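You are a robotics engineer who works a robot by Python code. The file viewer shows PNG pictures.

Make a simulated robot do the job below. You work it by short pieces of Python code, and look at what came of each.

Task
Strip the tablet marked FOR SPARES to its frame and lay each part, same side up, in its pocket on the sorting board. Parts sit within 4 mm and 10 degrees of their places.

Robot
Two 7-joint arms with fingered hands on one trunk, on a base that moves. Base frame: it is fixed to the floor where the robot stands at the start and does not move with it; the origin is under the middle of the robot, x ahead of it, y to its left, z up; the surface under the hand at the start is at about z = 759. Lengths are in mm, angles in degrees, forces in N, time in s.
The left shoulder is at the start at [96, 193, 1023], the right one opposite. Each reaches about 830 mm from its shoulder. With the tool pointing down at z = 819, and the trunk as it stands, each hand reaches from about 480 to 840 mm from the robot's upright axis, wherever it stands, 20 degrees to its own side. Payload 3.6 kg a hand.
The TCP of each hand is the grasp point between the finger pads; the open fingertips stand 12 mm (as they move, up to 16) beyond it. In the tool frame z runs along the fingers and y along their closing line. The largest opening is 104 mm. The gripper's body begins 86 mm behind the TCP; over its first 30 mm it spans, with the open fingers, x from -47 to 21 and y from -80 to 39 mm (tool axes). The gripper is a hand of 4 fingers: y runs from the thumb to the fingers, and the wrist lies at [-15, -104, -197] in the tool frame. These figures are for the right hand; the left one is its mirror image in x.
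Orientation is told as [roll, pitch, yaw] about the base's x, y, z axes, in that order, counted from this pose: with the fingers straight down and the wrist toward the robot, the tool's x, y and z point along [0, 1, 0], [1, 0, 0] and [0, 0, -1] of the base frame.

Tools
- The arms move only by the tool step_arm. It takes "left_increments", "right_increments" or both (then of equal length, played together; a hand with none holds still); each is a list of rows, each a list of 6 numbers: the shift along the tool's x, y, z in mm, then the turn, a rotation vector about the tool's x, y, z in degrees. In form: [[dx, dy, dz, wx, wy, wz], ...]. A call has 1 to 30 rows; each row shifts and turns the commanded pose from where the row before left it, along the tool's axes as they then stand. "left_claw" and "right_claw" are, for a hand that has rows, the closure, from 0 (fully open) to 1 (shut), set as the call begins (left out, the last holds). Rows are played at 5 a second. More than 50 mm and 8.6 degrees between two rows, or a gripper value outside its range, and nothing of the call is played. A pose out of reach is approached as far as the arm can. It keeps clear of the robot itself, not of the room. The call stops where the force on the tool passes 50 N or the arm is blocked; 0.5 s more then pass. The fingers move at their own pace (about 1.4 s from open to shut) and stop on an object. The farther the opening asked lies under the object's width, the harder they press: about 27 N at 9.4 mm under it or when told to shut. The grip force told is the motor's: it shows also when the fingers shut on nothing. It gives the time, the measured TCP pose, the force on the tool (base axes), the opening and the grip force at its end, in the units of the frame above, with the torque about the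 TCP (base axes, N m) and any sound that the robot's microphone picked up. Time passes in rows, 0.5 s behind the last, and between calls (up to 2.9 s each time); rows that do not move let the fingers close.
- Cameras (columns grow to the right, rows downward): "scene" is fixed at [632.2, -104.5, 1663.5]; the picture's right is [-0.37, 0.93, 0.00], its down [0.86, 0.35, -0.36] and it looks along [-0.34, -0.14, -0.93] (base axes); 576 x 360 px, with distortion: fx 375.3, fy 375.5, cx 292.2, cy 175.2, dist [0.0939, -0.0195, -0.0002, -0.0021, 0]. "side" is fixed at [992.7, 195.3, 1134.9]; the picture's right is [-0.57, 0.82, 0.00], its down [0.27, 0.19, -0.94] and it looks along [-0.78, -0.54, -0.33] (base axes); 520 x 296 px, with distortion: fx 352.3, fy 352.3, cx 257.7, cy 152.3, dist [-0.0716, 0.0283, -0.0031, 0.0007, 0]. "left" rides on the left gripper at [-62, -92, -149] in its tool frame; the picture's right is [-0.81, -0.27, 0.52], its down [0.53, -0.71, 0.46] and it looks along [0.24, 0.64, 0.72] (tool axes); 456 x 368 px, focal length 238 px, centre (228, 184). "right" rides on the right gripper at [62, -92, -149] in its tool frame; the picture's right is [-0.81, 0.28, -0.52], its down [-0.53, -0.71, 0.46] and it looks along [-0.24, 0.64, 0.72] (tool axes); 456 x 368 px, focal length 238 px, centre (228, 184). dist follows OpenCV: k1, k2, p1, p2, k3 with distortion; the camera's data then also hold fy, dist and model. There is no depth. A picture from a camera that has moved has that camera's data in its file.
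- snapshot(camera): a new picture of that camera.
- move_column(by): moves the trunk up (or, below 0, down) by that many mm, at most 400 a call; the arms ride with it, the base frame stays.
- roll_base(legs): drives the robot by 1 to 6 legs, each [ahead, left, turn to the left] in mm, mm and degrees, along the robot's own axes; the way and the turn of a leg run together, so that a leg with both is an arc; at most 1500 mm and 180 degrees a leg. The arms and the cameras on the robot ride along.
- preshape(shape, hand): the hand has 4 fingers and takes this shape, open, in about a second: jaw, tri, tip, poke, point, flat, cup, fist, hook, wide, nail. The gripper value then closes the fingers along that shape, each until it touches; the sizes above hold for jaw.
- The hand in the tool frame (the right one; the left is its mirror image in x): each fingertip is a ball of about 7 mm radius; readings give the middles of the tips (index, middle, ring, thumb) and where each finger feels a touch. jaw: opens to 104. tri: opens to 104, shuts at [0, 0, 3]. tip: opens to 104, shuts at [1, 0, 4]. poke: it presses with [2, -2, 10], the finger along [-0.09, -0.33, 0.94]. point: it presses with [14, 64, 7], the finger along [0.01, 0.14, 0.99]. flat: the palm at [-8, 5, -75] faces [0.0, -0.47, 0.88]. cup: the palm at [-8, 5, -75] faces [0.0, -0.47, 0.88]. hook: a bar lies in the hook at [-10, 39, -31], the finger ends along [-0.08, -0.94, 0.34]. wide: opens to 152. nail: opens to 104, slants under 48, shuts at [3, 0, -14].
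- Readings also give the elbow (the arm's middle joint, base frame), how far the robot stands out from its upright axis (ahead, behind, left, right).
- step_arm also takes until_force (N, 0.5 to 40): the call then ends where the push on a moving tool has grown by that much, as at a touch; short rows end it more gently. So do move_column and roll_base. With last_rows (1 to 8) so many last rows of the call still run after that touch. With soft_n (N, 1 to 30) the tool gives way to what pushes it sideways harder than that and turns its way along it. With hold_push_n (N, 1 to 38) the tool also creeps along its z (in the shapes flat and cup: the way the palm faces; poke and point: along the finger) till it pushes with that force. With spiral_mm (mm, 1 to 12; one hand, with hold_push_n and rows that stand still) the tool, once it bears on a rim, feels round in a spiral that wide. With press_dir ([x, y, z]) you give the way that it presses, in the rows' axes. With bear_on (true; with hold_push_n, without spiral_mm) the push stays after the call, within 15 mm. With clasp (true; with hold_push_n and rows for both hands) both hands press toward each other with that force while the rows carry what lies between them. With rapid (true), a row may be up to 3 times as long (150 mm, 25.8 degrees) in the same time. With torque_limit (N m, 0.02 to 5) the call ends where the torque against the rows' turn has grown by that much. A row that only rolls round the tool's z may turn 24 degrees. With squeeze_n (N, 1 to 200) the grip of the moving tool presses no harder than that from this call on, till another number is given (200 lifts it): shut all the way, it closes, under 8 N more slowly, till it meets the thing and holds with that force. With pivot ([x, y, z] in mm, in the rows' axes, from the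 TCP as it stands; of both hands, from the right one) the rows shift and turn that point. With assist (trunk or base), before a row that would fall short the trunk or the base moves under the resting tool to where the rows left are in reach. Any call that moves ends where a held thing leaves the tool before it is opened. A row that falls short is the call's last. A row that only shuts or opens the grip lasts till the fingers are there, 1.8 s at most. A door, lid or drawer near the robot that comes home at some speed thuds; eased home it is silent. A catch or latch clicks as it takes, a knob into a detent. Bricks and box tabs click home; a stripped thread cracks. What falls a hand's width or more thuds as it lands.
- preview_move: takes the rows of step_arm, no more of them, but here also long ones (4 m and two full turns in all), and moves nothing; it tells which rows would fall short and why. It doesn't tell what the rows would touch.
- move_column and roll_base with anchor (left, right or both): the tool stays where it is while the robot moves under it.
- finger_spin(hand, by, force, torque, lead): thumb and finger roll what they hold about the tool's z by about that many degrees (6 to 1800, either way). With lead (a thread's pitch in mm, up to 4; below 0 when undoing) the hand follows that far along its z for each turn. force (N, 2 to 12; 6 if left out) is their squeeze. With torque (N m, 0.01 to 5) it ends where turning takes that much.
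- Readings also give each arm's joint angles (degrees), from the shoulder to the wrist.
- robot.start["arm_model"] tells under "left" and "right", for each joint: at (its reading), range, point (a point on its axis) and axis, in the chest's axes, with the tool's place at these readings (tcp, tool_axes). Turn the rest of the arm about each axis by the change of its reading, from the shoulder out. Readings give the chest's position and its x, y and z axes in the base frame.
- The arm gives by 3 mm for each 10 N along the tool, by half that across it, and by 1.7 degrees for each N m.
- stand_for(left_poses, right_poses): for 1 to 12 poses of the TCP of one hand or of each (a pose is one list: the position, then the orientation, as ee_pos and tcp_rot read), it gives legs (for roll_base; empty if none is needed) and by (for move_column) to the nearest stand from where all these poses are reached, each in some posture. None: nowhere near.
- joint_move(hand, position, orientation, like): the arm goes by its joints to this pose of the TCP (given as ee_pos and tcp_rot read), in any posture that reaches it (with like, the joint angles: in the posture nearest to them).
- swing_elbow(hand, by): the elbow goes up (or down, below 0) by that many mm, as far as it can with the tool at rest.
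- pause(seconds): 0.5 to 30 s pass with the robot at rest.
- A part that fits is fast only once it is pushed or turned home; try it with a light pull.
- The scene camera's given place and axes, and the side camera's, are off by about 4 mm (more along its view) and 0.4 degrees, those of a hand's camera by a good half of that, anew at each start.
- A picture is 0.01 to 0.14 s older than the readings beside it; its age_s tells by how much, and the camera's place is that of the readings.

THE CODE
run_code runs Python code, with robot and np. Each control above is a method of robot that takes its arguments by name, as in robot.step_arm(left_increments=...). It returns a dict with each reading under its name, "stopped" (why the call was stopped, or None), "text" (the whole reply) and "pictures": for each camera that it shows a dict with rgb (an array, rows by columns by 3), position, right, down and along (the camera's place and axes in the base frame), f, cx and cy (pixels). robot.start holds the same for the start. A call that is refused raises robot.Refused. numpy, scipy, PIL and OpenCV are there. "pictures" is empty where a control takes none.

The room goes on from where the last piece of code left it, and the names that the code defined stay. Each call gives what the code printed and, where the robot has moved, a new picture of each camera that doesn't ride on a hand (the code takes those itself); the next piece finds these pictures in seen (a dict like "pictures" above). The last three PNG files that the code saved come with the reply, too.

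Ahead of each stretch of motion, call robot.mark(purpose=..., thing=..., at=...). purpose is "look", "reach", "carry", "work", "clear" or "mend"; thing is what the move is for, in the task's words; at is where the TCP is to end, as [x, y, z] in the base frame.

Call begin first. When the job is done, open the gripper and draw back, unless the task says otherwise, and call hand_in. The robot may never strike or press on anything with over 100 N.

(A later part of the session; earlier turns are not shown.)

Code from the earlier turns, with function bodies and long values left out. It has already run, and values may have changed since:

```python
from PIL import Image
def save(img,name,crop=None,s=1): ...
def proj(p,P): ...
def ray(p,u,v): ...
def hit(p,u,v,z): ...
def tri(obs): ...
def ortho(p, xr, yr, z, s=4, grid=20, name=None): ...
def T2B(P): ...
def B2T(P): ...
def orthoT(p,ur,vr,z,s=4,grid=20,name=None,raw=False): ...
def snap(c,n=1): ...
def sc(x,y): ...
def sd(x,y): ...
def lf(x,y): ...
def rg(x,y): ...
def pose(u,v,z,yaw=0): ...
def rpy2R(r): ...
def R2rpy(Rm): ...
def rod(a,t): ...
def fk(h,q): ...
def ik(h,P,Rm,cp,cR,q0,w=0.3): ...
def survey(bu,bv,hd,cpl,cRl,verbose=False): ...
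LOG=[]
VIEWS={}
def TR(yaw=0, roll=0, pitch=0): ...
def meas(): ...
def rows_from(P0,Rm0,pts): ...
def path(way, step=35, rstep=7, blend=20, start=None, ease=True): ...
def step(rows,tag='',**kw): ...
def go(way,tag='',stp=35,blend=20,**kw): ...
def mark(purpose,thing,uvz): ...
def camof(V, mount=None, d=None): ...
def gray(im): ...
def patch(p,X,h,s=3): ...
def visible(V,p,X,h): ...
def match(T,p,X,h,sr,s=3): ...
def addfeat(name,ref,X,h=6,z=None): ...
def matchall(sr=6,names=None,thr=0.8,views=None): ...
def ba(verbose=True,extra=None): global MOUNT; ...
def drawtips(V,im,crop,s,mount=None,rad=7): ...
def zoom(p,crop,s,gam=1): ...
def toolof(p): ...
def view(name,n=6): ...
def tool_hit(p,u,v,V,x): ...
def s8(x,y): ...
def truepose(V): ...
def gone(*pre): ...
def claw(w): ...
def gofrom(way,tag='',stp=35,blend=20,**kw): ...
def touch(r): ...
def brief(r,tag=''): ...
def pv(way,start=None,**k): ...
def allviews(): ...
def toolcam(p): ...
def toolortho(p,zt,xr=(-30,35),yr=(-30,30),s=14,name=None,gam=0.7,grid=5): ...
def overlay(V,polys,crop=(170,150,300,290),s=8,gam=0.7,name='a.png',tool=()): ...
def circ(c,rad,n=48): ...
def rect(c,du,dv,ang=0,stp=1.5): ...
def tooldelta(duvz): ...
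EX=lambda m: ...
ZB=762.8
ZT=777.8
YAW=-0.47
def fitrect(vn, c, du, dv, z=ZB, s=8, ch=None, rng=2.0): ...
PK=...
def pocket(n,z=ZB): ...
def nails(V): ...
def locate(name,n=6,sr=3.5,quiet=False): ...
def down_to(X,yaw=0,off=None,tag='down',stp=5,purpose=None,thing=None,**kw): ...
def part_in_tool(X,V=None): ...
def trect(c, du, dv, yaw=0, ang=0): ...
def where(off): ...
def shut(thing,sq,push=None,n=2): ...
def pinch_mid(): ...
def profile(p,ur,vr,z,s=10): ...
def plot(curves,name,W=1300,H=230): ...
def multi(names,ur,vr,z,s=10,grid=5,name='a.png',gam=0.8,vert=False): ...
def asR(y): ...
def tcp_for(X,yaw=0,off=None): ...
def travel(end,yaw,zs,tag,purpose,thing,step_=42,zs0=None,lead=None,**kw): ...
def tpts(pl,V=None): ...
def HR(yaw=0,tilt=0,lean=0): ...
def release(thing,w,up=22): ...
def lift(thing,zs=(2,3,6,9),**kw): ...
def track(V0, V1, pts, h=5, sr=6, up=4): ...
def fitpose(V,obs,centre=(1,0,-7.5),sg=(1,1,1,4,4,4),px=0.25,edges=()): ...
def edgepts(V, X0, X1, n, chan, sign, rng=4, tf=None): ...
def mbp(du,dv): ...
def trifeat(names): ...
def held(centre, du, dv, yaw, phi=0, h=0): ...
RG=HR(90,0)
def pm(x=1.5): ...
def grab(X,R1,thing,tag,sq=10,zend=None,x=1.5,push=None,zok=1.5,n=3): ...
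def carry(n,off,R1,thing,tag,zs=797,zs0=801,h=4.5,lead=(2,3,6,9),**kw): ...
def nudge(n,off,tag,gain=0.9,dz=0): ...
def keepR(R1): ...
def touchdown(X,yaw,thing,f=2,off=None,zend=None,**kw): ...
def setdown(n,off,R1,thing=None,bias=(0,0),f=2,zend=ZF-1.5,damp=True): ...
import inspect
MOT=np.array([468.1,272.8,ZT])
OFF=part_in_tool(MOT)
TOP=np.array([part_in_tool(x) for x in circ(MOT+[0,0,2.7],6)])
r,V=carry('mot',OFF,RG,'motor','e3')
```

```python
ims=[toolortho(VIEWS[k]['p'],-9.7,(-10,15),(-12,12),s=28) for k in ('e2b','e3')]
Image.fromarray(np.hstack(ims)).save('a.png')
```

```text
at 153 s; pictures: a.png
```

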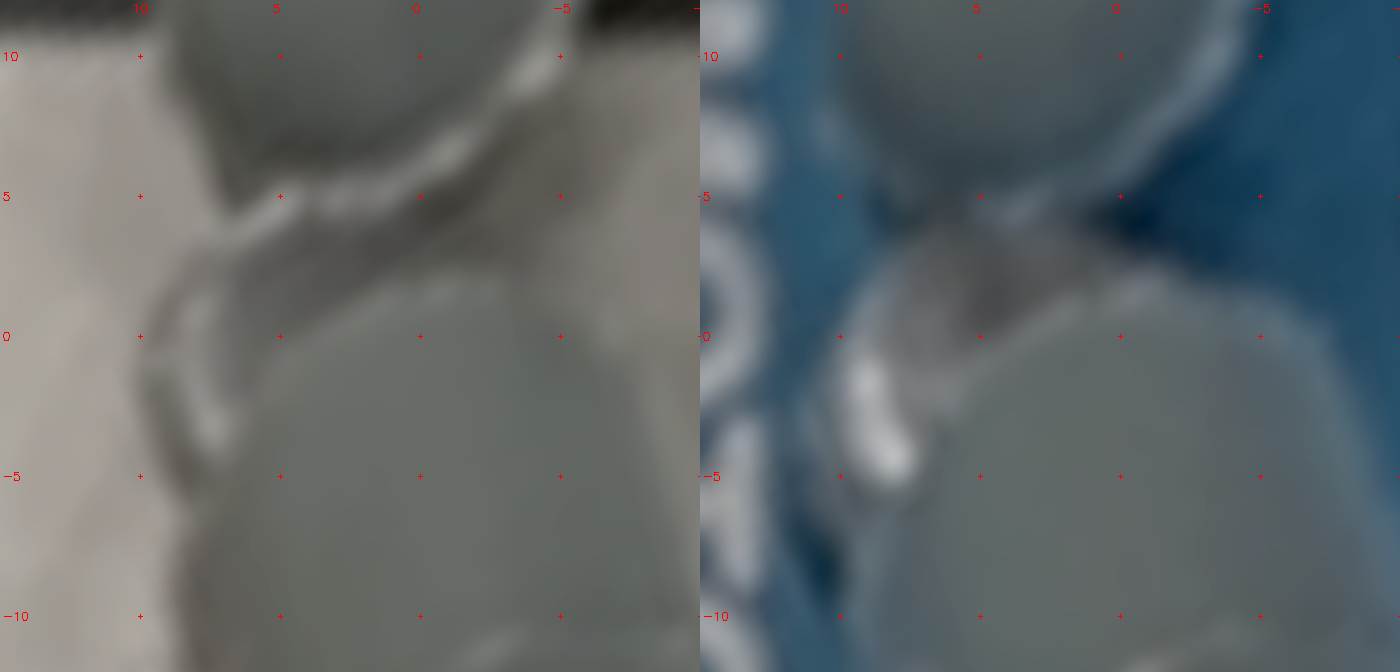

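```python
OFF=np.array([2.9,-0.8,-6.6])
r=setdown('mot',OFF,RG,'motor')
V=locate('e4'); V['skip']=True; print(where(OFF),PK['mot'])
ims=[toolortho(VIEWS[k]['p'],-9.7,(-10,15),(-12,12),s=28) for k in ('e3','e4')]
Image.fromarray(np.hstack(ims)).save('a.png')
```

```text
set t 154.7 uvz [ 472.1 -113.8  755.6] rpy [-0.2 -0.1 89.7] F [ 2.1 -0.1 -0.1] w 6.3 grip 9.9 tips [3.7, 9.8, -14.1] [2.7, -12.0, -14.9] touch [[4.5, 3.5, -6.8], None, None, [4.4, -7.9, -8.3]] STOP stopped in row 6 (right hand): the force on the tool changed by as much as was asked; the commanded pose now l
locate e4 n 16 med 0.15 true [ 472.15 -113.64  754.77] [-7.000e-02 -4.000e-02  8.964e+01] cam-read [ 471.6 -113.1  753.8] read [ 472.1 -113.8  755.6]
[ 469.24 -114.42  761.37] (469.4, -114.4, 14.4, 14.4)
at 155 s; pictures: scene, side, a.png
```

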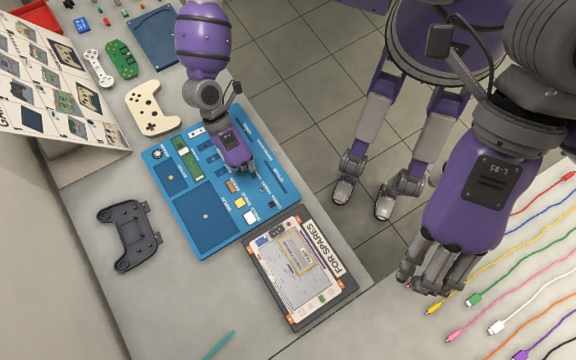

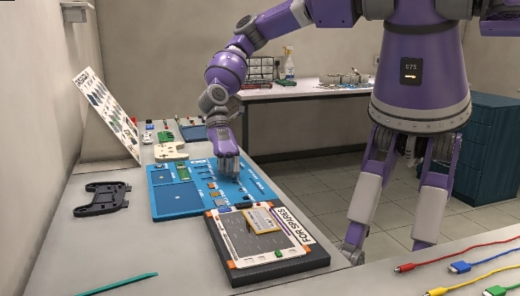

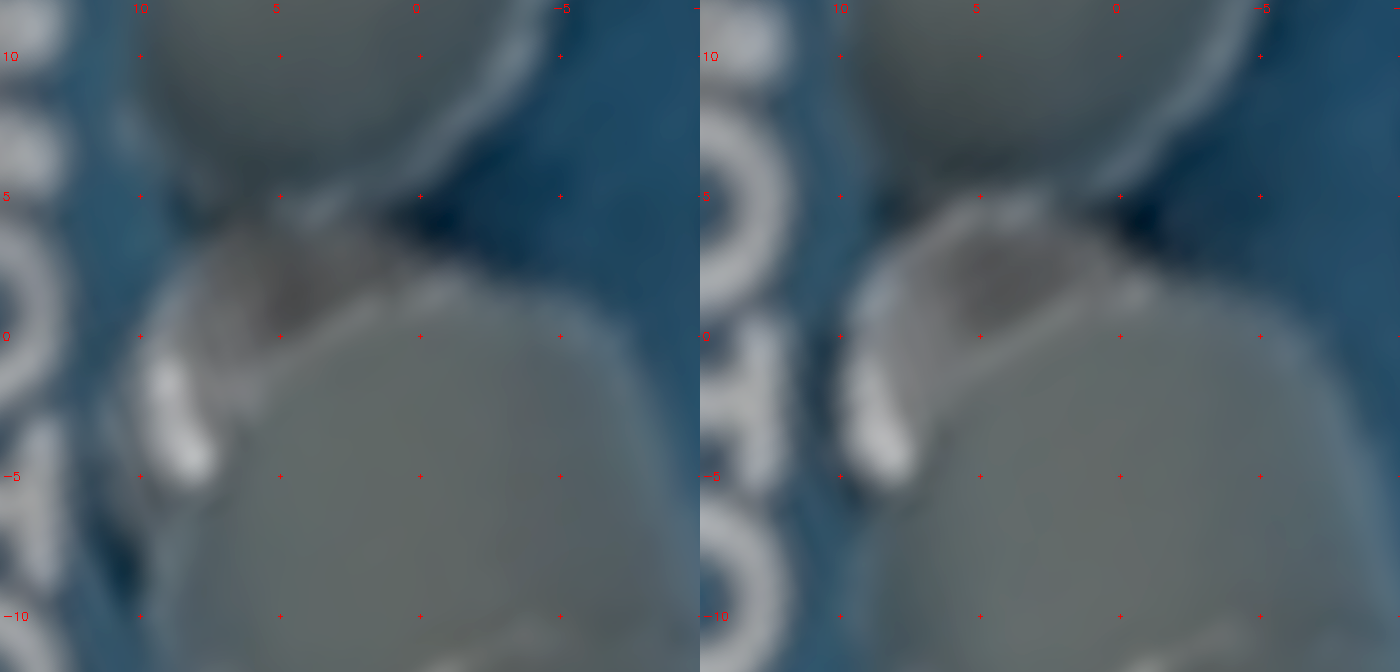

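```python
gone('d_mot')
r=release('motor',13)
V=locate('e5')
multi(['e5'],(450,490),(-135,-90),ZB,s=14,name='a.png')
for k in VIEWS:
    V_=VIEWS[k]; uv=proj(camof(V_),T2B([540,93.7,779]))
    if 0<uv[0]<456 and 0<uv[1]<368: print(k,np.round(uv),np.round(np.linalg.norm(camof(V_)['position']-T2B([540,93.7,779]))),end='; ')
```

```text
release t 156.5 uvz [ 472.4 -113.7  777.9] rpy [-0.2 -0.1 89.3] F [ 0.5 -0.2  0.4] w 12.2 grip 0.0 tips [3.3, 12.8, -13.3] [2.4, -14.4, -15.3] touch None 
locate e5 n 20 med 0.12 true [ 471.83 -115.18  777.9 ] [-2.800e-01 -5.000e-02  8.921e+01] cam-read [ 471.8 -114.9  777.8] read [ 472.4 -113.7  777.9]
start [124. 138.] 438.0; v1 [ 50. 182.] 294.0; v2 [238. 242.] 295.0; v3 [324. 254.] 304.0; s1 [346. 248.] 289.0; s2 [352. 244.] 286.0; s3 [352. 244.] 286.0; s4 [328. 252.] 304.0; r1 [231. 238.] 190.0; r2 [236. 234.] 184.0; r3 [235. 234.] 184.0; r4 [229. 237.] 192.0; r5 [236. 233.] 184.0; r6 [240. 233.] 184.0; r7 [240. 234.] 183.0; r8 [227. 240.] 199.0; r11 [ 6. 86.] 204.0; h1 [334. 297.] 259.0; h2 [345. 294.] 254.0; h3 [344. 294.] 254.0; h4 [146. 157.] 163.0; h5 [150. 154.] 163.0; h6 [142. 171.] 183.0; a1 [336. 322.] 249.0; a2 [345. 321.] 243.0; a3 [346. 320.] 243.0; a4 [326. 321.] 254.0; g3 [295. 278.] 258.0; g4 [303. 278.] 250.0; g5 [309. 277.] 249.0; g6 [310. 275.] 248.0; g7 [310. 275.] 248.0; g8 [295. 279.] 261.0; g9 [ 97. 120.] 155.0; g10 [ 96. 113.] 149.0; g11 [ 86. 136.] 168.0; m1 [187. 319.] 165.0; m2 [198. 319.] 157.0; m3 [198. 320.] 157.0; m4 [180. 321.] 178.0; m5 [258.  45.] 436.0; m6 [264.  33.] 430.0; m7 [255.  47.] 437.0; l4 [281.  41.] 461.0; l5 [288.  41.] 461.0; l6 [278.  54.] 468.0; c3 [308. 193.] 243.0; c4 [314. 192.] 242.0; c5 [313. 192.] 242.0; c6 [295. 201.] 255.0; d3 [312. 163.] 278.0; d4 [318. 162.] 275.0; d5 [301. 172.]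 286.0; e3 [316. 119.] 353.0; e4 [319. 115.] 350.0; e5 [305. 125.] 361.0;
at 157 s; pictures: scene, side, a.png
```

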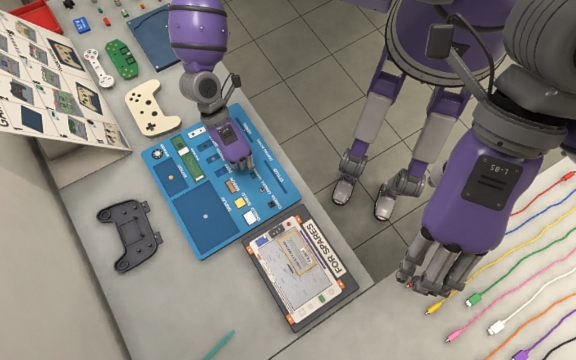

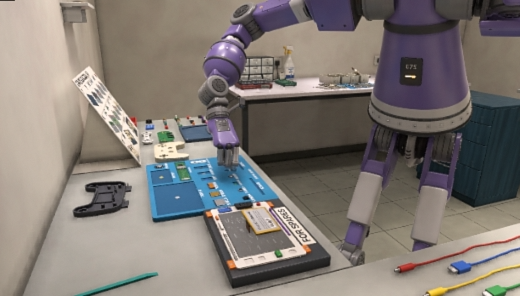

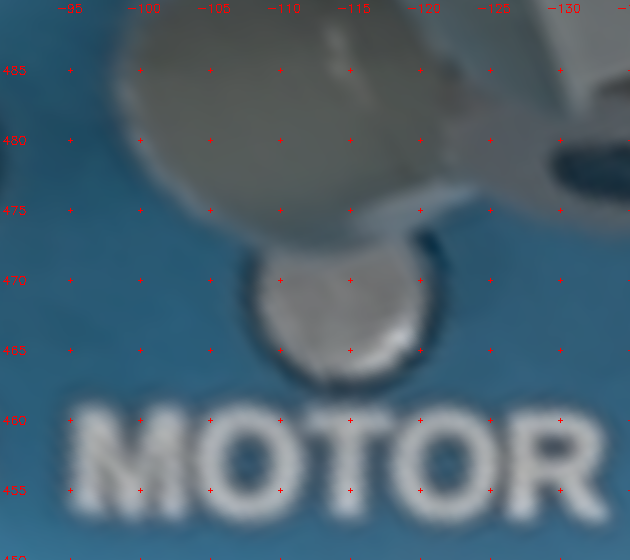

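```python
multi(['h4','g9','m1','r8'],(515,580),(72,112),ZT+1.6,s=11,name='a.png')
multi(['scene2','side2','h6','g11'],(515,580),(72,112),ZT+1.6,s=11,name='b.png')
```

```text
at 157 s; pictures: a.png, b.png
```

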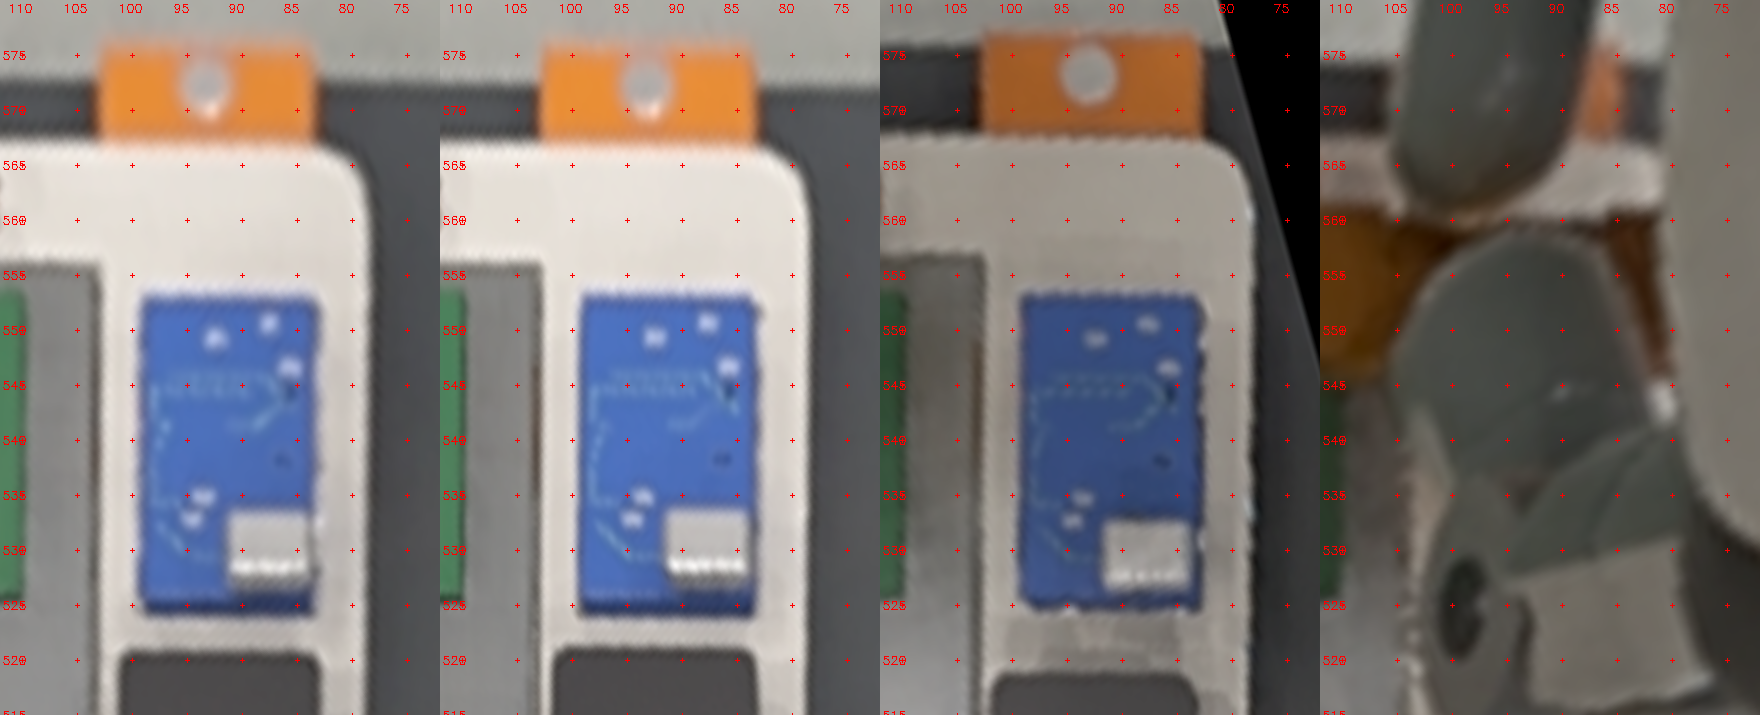

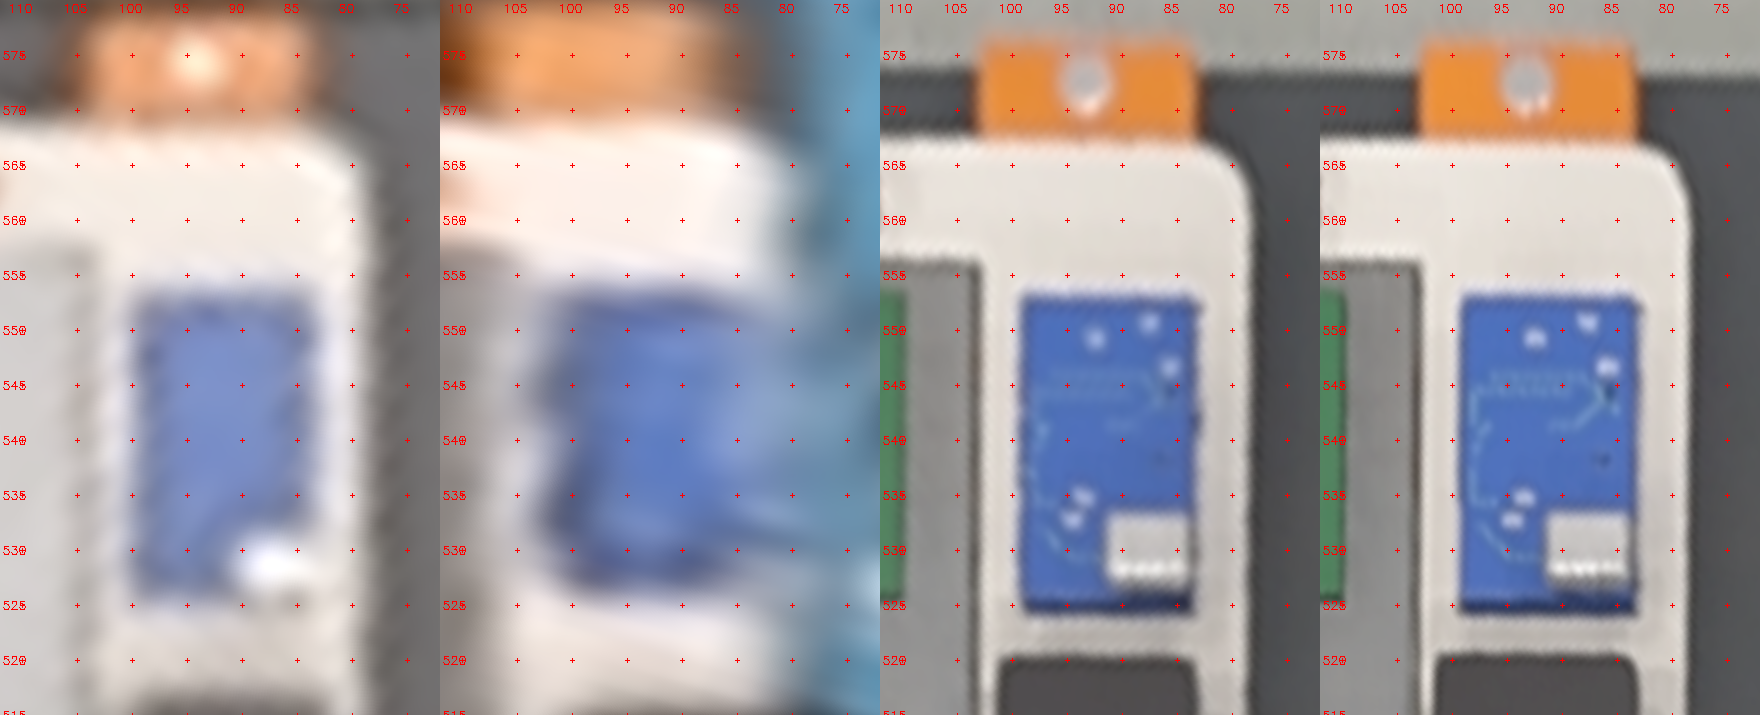

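```python
for tag,rows,kw,r_ in LOG:
    if tag=='shut': print(round(r_['t'],1),len(rows),kw)
PORT=np.array([539.3,91.05,ZT])
r=travel(tcp_for(PORT+[0.7,0,10],RG,pm(1.0)),RG,797,'to port','reach','port',zs0=790,right_claw=claw(18.5))
V=locate('p1'); print(where(pm(1.0)))
overlay(V,[rect(PORT+[0,0,1.6],28,16,YAW)],tool=nails(V),crop=(170,150,310,300),s=6,name='a.png');
```

```text
15.5 3 {'right_claw': 1, 'squeeze_n': 5, 'hold_push_n': 3}
31.0 1 {'right_claw': 1, 'squeeze_n': 5}
36.8 1 {'right_claw': 1, 'squeeze_n': 12}
48.4 3 {'right_claw': 1, 'squeeze_n': 12}
60.6 4 {'right_claw': 1, 'squeeze_n': 8, 'hold_push_n': 3}
75.9 4 {'right_claw': 1, 'squeeze_n': 12}
90.5 4 {'right_claw': 1, 'squeeze_n': 14}
106.1 3 {'right_claw': 1, 'squeeze_n': 12}
122.4 3 {'right_claw': 1, 'squeeze_n': 10}
135.6 3 {'right_claw': 1, 'squeeze_n': 9}
149.2 3 {'right_claw': 1, 'squeeze_n': 10}
to port t 158.5 uvz [540.3  93.6 782.7] rpy [ 0.2  0.2 89.9] F [-0.8 -0.2  0.7] w 17.3 grip 0.0 tips [3.2, 16.1, -13.2] [2.5, -17.0, -15.3] touch None 
locate p1 n 27 med 0.16 true [540.42  92.84 781.96] [ 0.18  0.17 89.88] cam-read [539.3  93.7 782.3] read [540.3  93.6 782.7]
[539.44  92.41 788.96]
at 159 s; pictures: scene, side, a.png
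```

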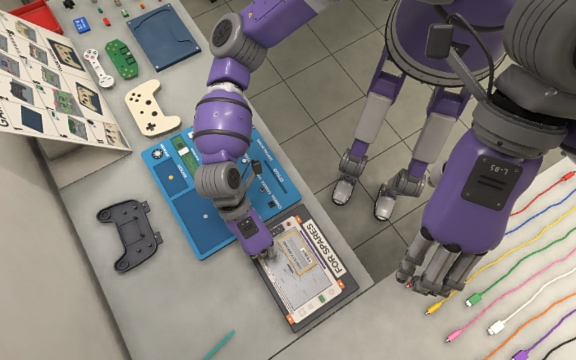

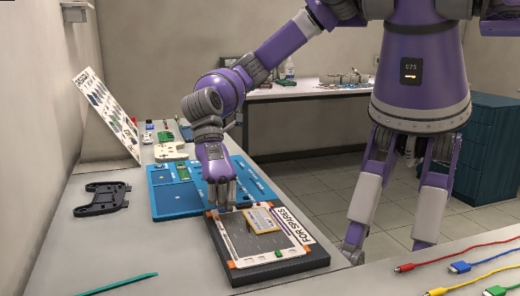

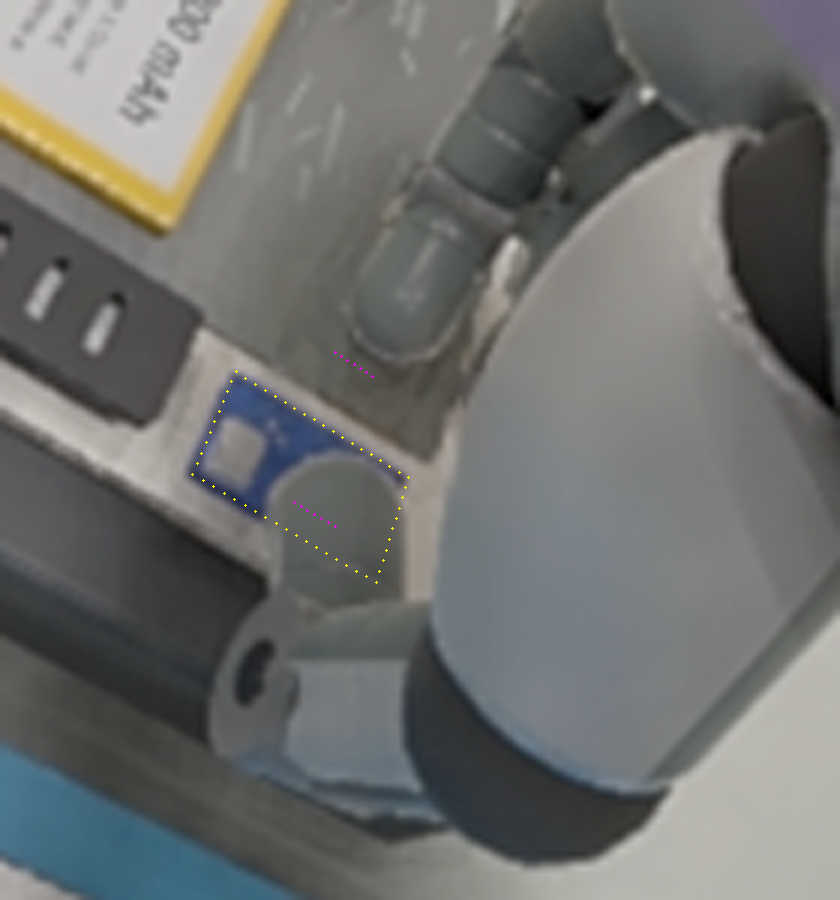

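```python
r,V=grab(PORT+[0.7,0,0],RG,'port','p2',sq=12,x=1.0)
OFF=part_in_tool(PORT); print(OFF)
overlay(V,[rect(PORT+[0,0,1.6],28,16,YAW)],tool=nails(V),crop=(190,170,300,290),s=8,name='a.png');
```

```text
touch t 160.7 uvz [540.7  92.6 770.5] rpy [ 0.1  0.1 89.9] F [ 0.3 -1.   1. ] w 17.9 grip 0.1 tips [3.1, 15.7, -13.4] [2.5, -17.0, -15.3] touch [[7.2, 11.5, -7.2], None, None, None] STOP stopped in row 8 (right hand): the force on the tool changed by as much as was asked; the commanded pose now l
locate p2a n 27 med 0.17 true [540.64  92.54 770.37] [6.000e-02 1.000e-02 8.984e+01] cam-read [540.6  92.6 770.3] read [540.7  92.6 770.5]
pinch at [539.64  91.9  777.37]
touches [array([533.48, 104.07, 777.58])]
shut t 162.4 uvz [540.8  92.7 770.9] rpy [ 0.1  0.1 89.9] F [-0.4  0.8  1.2] w 10.4 grip 12.0 tips [4.2, 11.7, -13.2] [2.6, -14.2, -15.4] touch [[-0.2, 6.9, -7.0], None, None, [-0.4, -9.3, -7.3]] 
    {'left_mean force': [0.09, 0.11, 0.07], 'right_mean force': [0.22, -0.4, 1.51]}
locate p2b n 26 med 0.16 true [540.7   92.59 770.78] [4.000e-02 1.000e-02 8.986e+01] cam-read [540.6  92.6 770.7] read [540.8  92.7 770.9]
touches [array([540.92,  99.49, 777.78]), array([541.08,  83.29, 778.08])]
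[ 1.40261624 -1.54787512 -7.01987947]
at 162 s; pictures: scene, side, a.png
```

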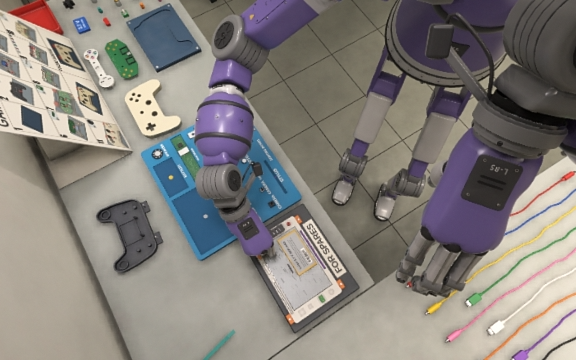

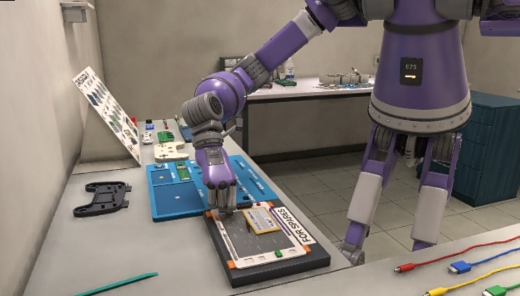

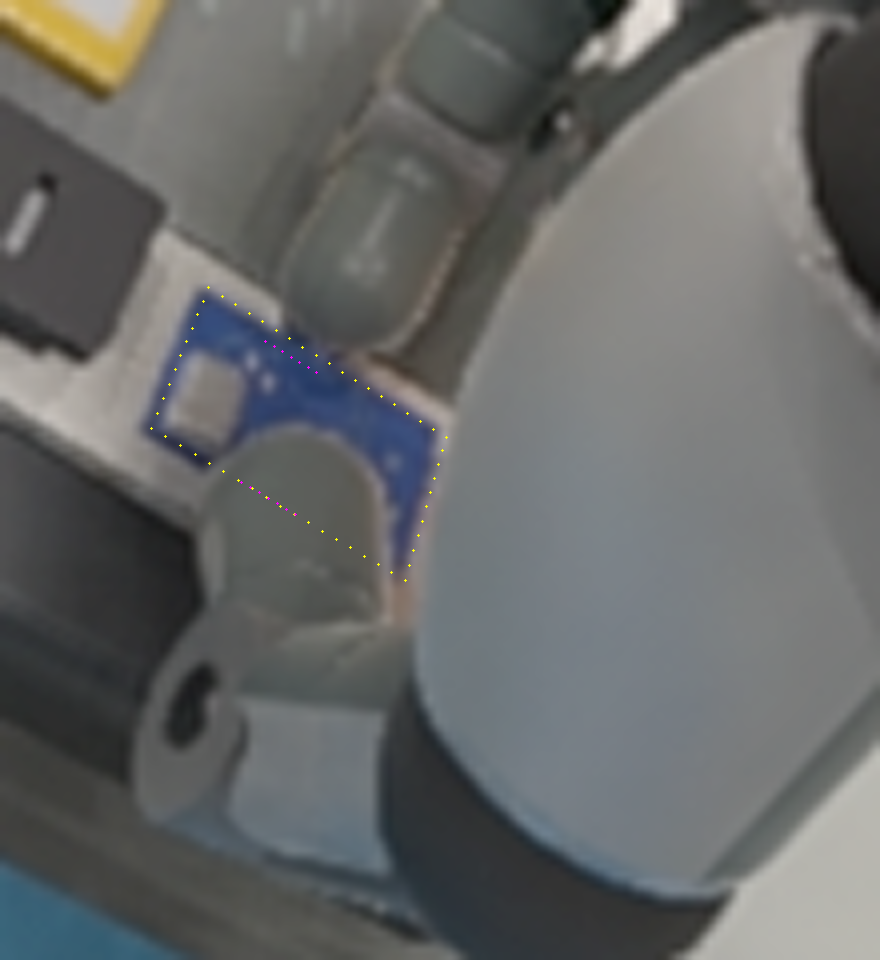

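```python
gone('usb')
TOP=np.array([part_in_tool(x) for x in rect(PORT+[0,0,1.6],28,16,YAW)])
r,V=carry('port',OFF,RG,'port','p3',zs=792,zs0=797)
overlay(V,[pocket('port')],tool=[TOP],crop=(190,170,300,290),s=8,name='a.png');
ims=[toolortho(VIEWS[k]['p'],-8.6,(-16,20),(-14,12),s=22) for k in ('p2b','p3')]
Image.fromarray(np.hstack(ims)).save('b.png')
```

```text
carry t 165.2 uvz [ 534.3 -117.   761.8] rpy [ 0.  -0.1 89.4] F [ 0.5  0.6 -0.7] w 10.3 grip 12.2 tips [4.2, 11.7, -13.2] [2.6, -14.2, -15.4] touch [[-0.8, 7.1, -8.4], None, None, [-0.6, -8.8, -6.9]] 
locate p3 n 28 med 0.13 true [ 534.85 -118.93  761.85] [-6.000e-02 -6.000e-02  8.929e+01] cam-read [ 534.3 -119.8  761.6] read [ 534.3 -117.   761.8]
[ 533.42 -120.47  768.87] (533.3, -121.0, 30.6, 18.5)
at 165 s; pictures: scene, side, a.png, b.png
```

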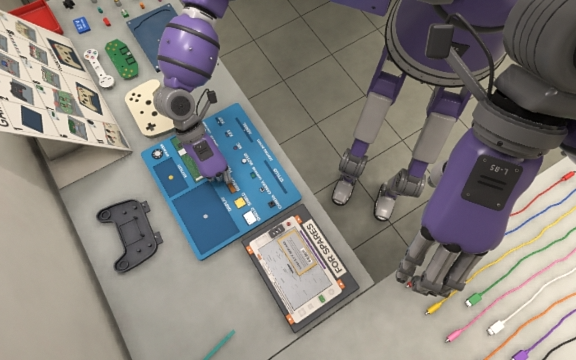

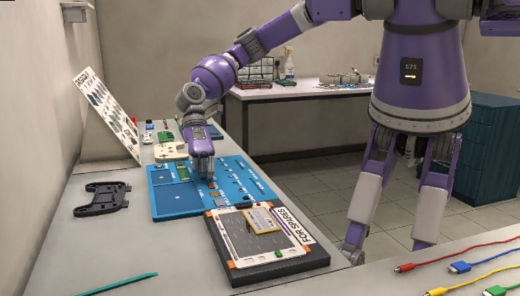

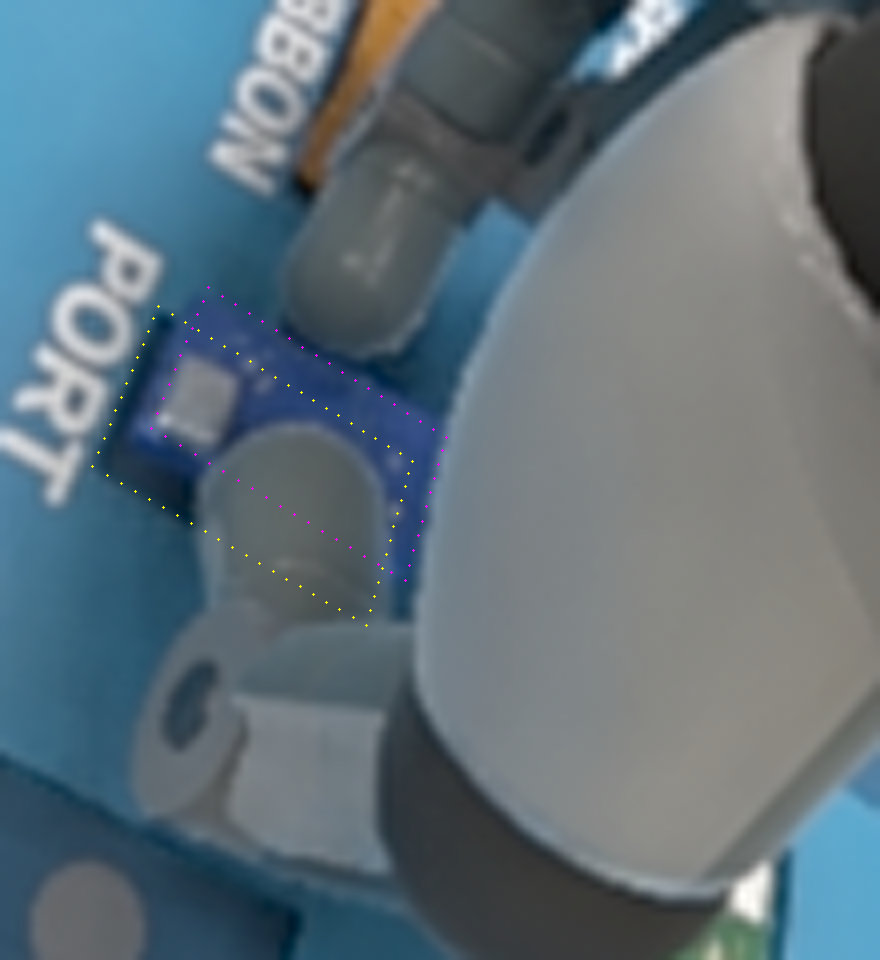

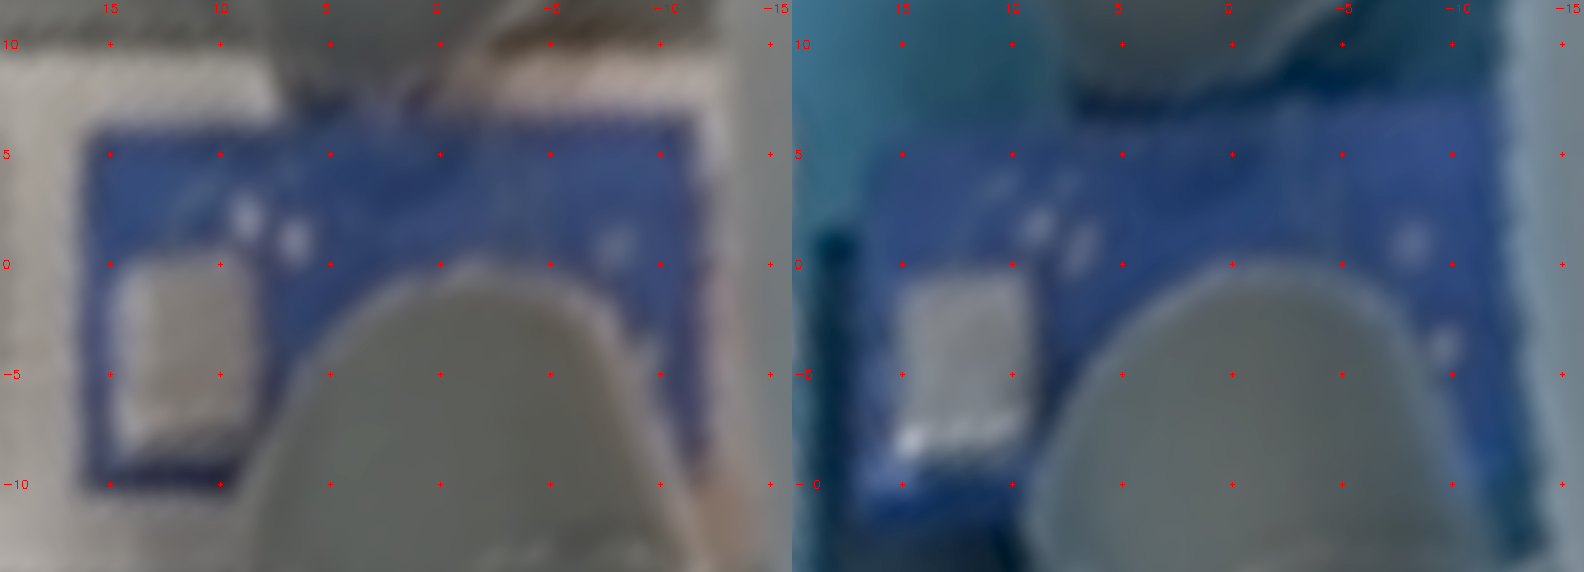

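```python
r=setdown('port',OFF,RG,'port')
V=locate('p4'); V['skip']=True; print(where(OFF),PK['port'])
overlay(V,[pocket('port')],tool=[TOP],crop=(190,170,300,290),s=8,name='a.png');
multi(['p4'],(510,555),(-140,-100),ZB+1,s=16,name='b.png')
```

```text
set t 167.2 uvz [ 533.8 -119.7  755.1] rpy [-0.1  0.  89.3] F [-0.6  0.1  0.1] w 10.4 grip 12.3 tips [4.2, 11.7, -13.2] [3.2, -13.8, -14.9] touch [[0.3, 6.8, -8.1], None, None, [-0.9, -9.4, -6.8]] STOP stopped in row 7 (right hand): the force on the tool changed by as much as was asked; the commanded pose now l
locate p4 n 25 med 0.12 true [ 533.95 -119.71  755.02] [-6.000e-02  7.000e-02  8.927e+01] cam-read [ 534.2 -120.3  754.4] read [ 533.8 -119.7  755.1]
[ 532.52 -121.23  762.04] (533.3, -121.0, 30.6, 18.5)
at 167 s; pictures: scene, side, a.png, b.png
```

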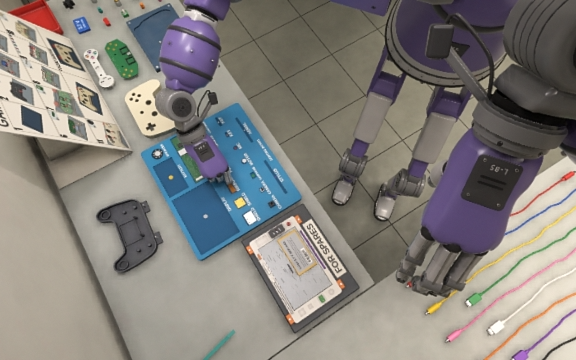

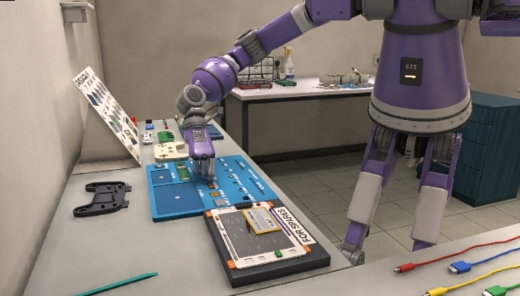

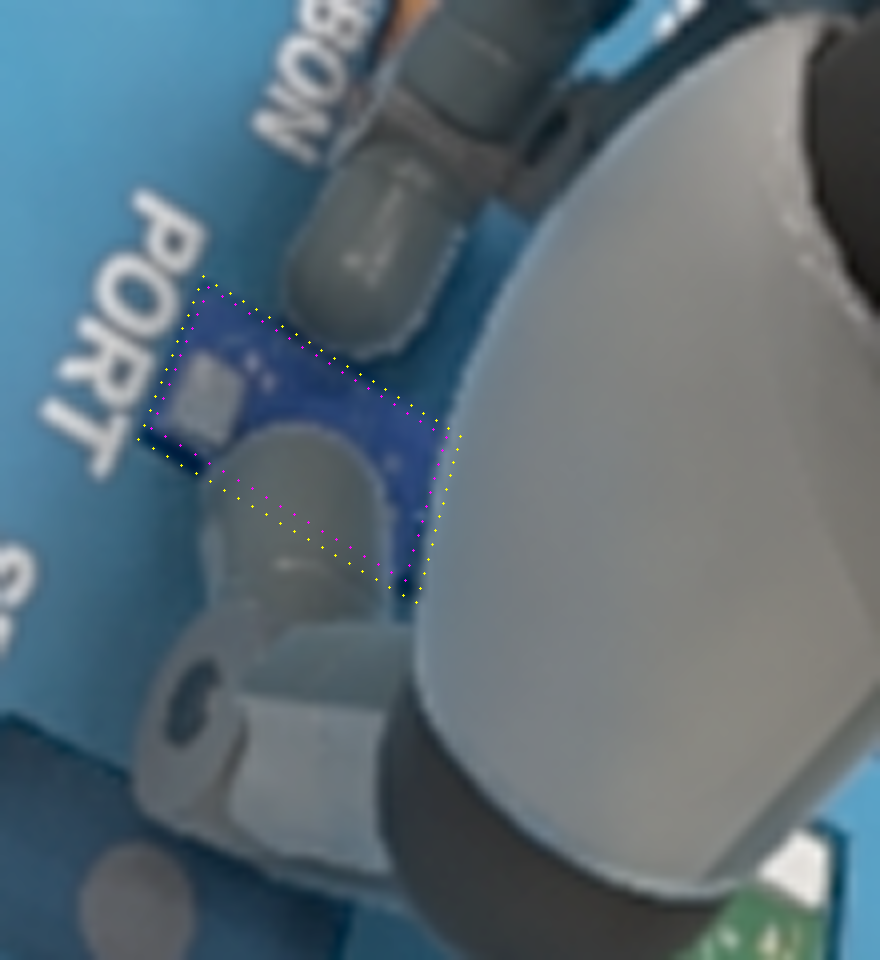

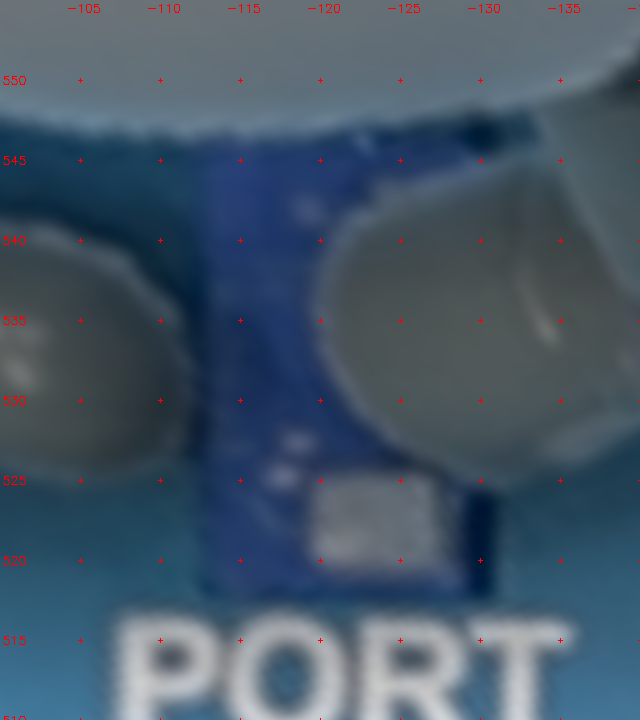

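```python
V=nudge('port',OFF,'p5',gain=1.0)
multi(['p4','p5'],(510,555),(-140,-100),ZB+1,s=16,name='b.png')
```

```text
nudge t 167.7 uvz [ 534.9 -119.3  753.5] rpy [ 0.   0.  89.3] F [ 0.5  0.1 -0.7] w 10.4 grip 11.5 tips [4.2, 11.7, -13.2] [3.2, -13.8, -14.9] touch [[-1.0, 6.7, -8.4], None, None, [-1.2, -8.9, -6.9]] 
locate p5 n 27 med 0.12 true [ 534.7  -120.32  755.15] [-6.000e-02  1.000e-01  8.927e+01] cam-read [ 534.2 -120.9  757.1] read [ 534.9 -119.3  753.5]
[ 533.27 -121.83  762.17] (533.3, -121.0, 30.6, 18.5)
at 168 s; pictures: scene, side, b.png
```

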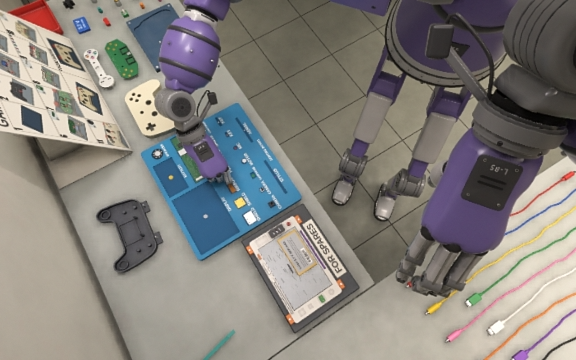

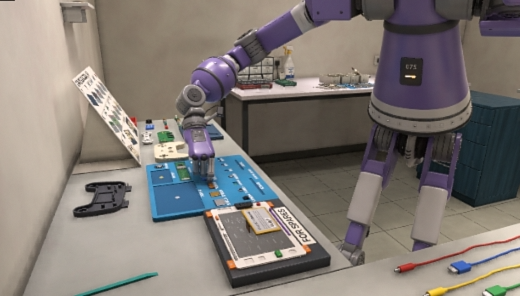

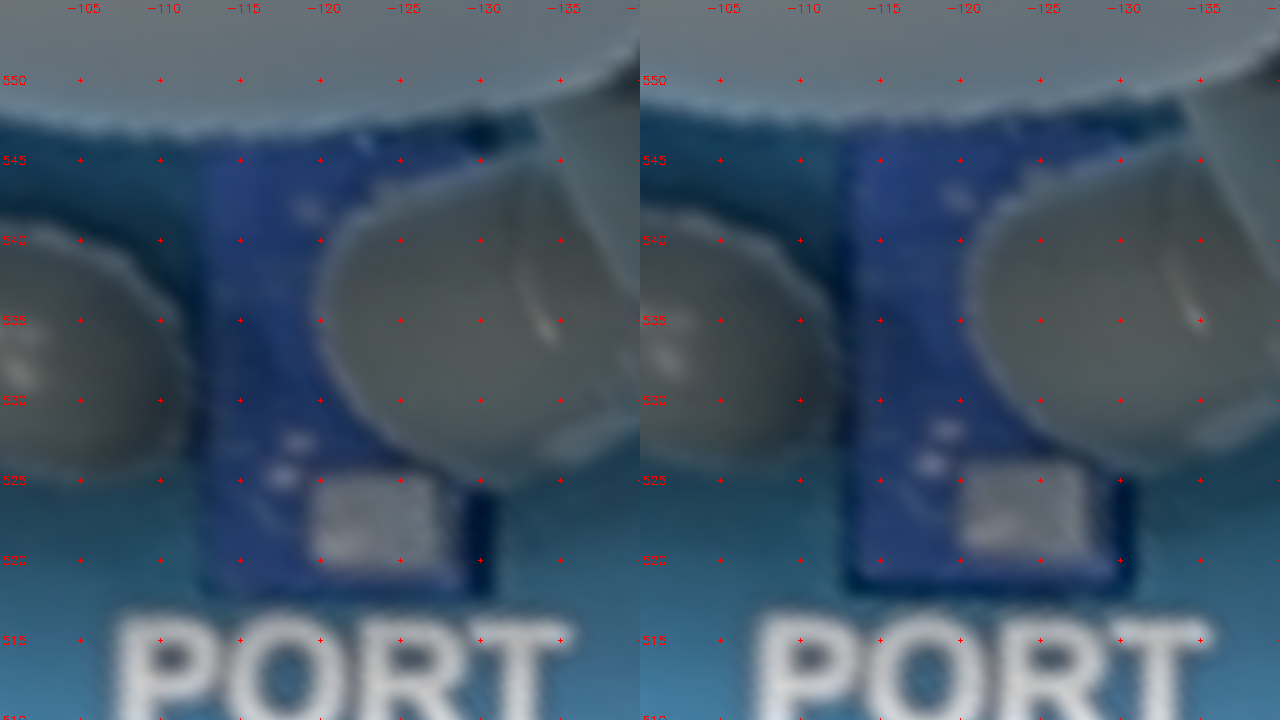

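```python
gone('d_port')
r=release('port',17)
V=locate('p6')
multi(['p6'],(510,555),(-140,-100),ZB,s=14,name='a.png')
multi(['s2','h2','g5','e1'],(482,506),(260,286),ZT+4,s=14,name='b.png')
```

```text
release t 169.3 uvz [ 535.4 -118.5  779.2] rpy [-0.2  0.1 89.3] F [ 0.1 -0.1  0.3] w 16.5 grip 0.0 tips [4.1, 15.5, -13.1] [2.5, -17.4, -15.0] touch None 
locate p6 n 32 med 0.12 true [ 534.83 -120.14  778.73] [-0.23  0.12 89.25] cam-read [ 535.5 -120.1  779.1] read [ 535.4 -118.5  779.2]
at 169 s; pictures: scene, side, a.png, b.png
```

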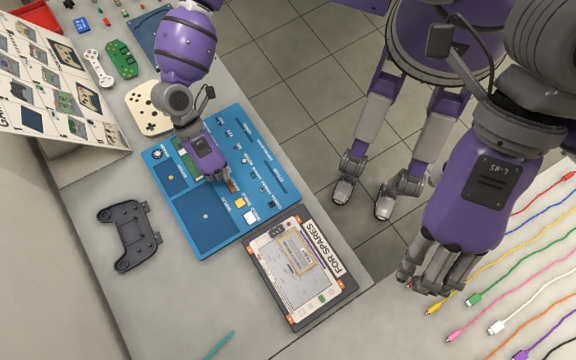

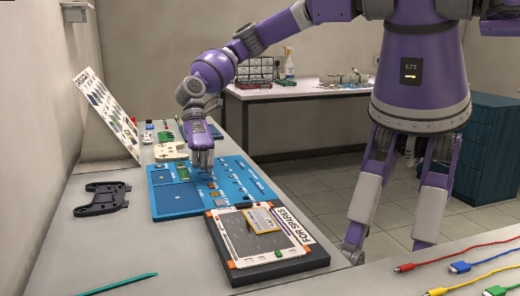

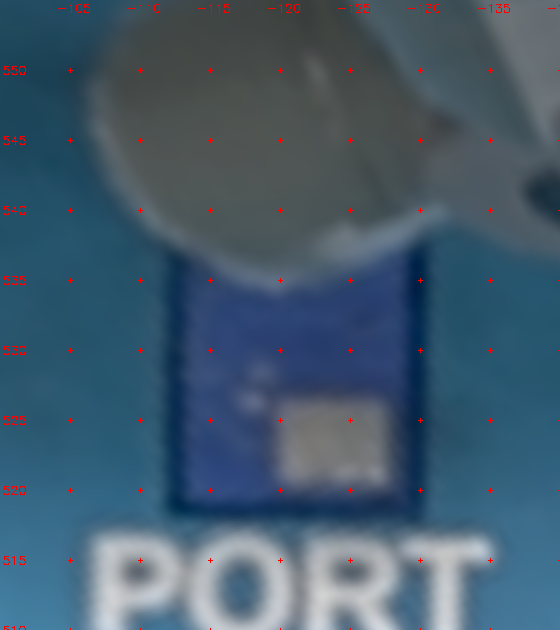

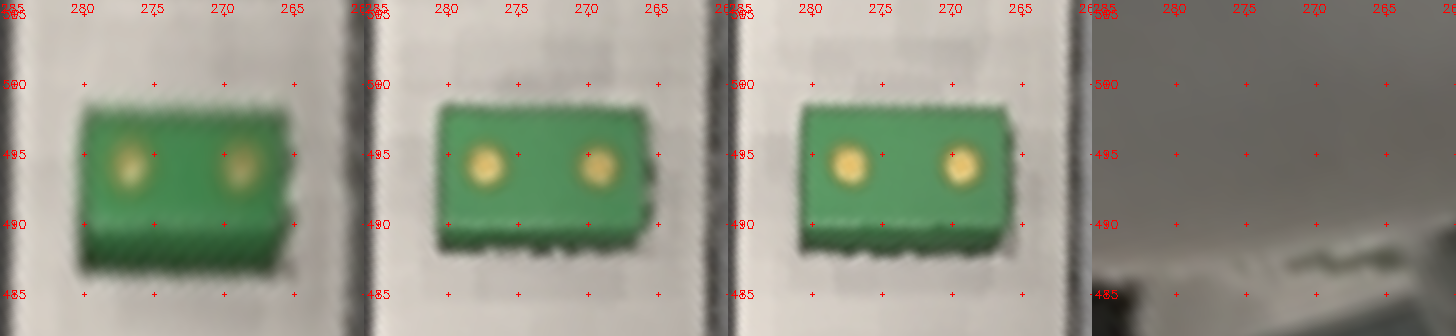

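```python
EAR=np.array([494.1,273.2,ZT]); RG=HR(0,0)
r=travel(tcp_for(EAR+[0,0,10.5],RG,pm(0.8)),RG,803,'to earphone','reach','earphone',zs0=797,right_claw=claw(12))
V=locate('f1'); print(where(pm(0.8)))
overlay(V,[rect(EAR+[0,0,4],9,15,YAW)],tool=nails(V),crop=(190,170,300,290),s=8,name='a.png');
```

```text
to earphone t 172.8 uvz [495.3 271.6 782.1] rpy [ 0.2 -0.1 -0.4] F [ 0.2  0.2 -0.3] w 10.2 grip 0.0 tips [3.5, 12.8, -13.0] [3.4, -14.3, -15.0] touch None 
locate f1 n 8 med 0.05 true [494.99 272.23 782.3 ] [ 0.29 -0.02 -0.44] cam-read [493.9 271.4 781.9] read [495.3 271.6 782.1]
[494.24 273.   789.3 ]
at 173 s; pictures: scene, side, a.png
```

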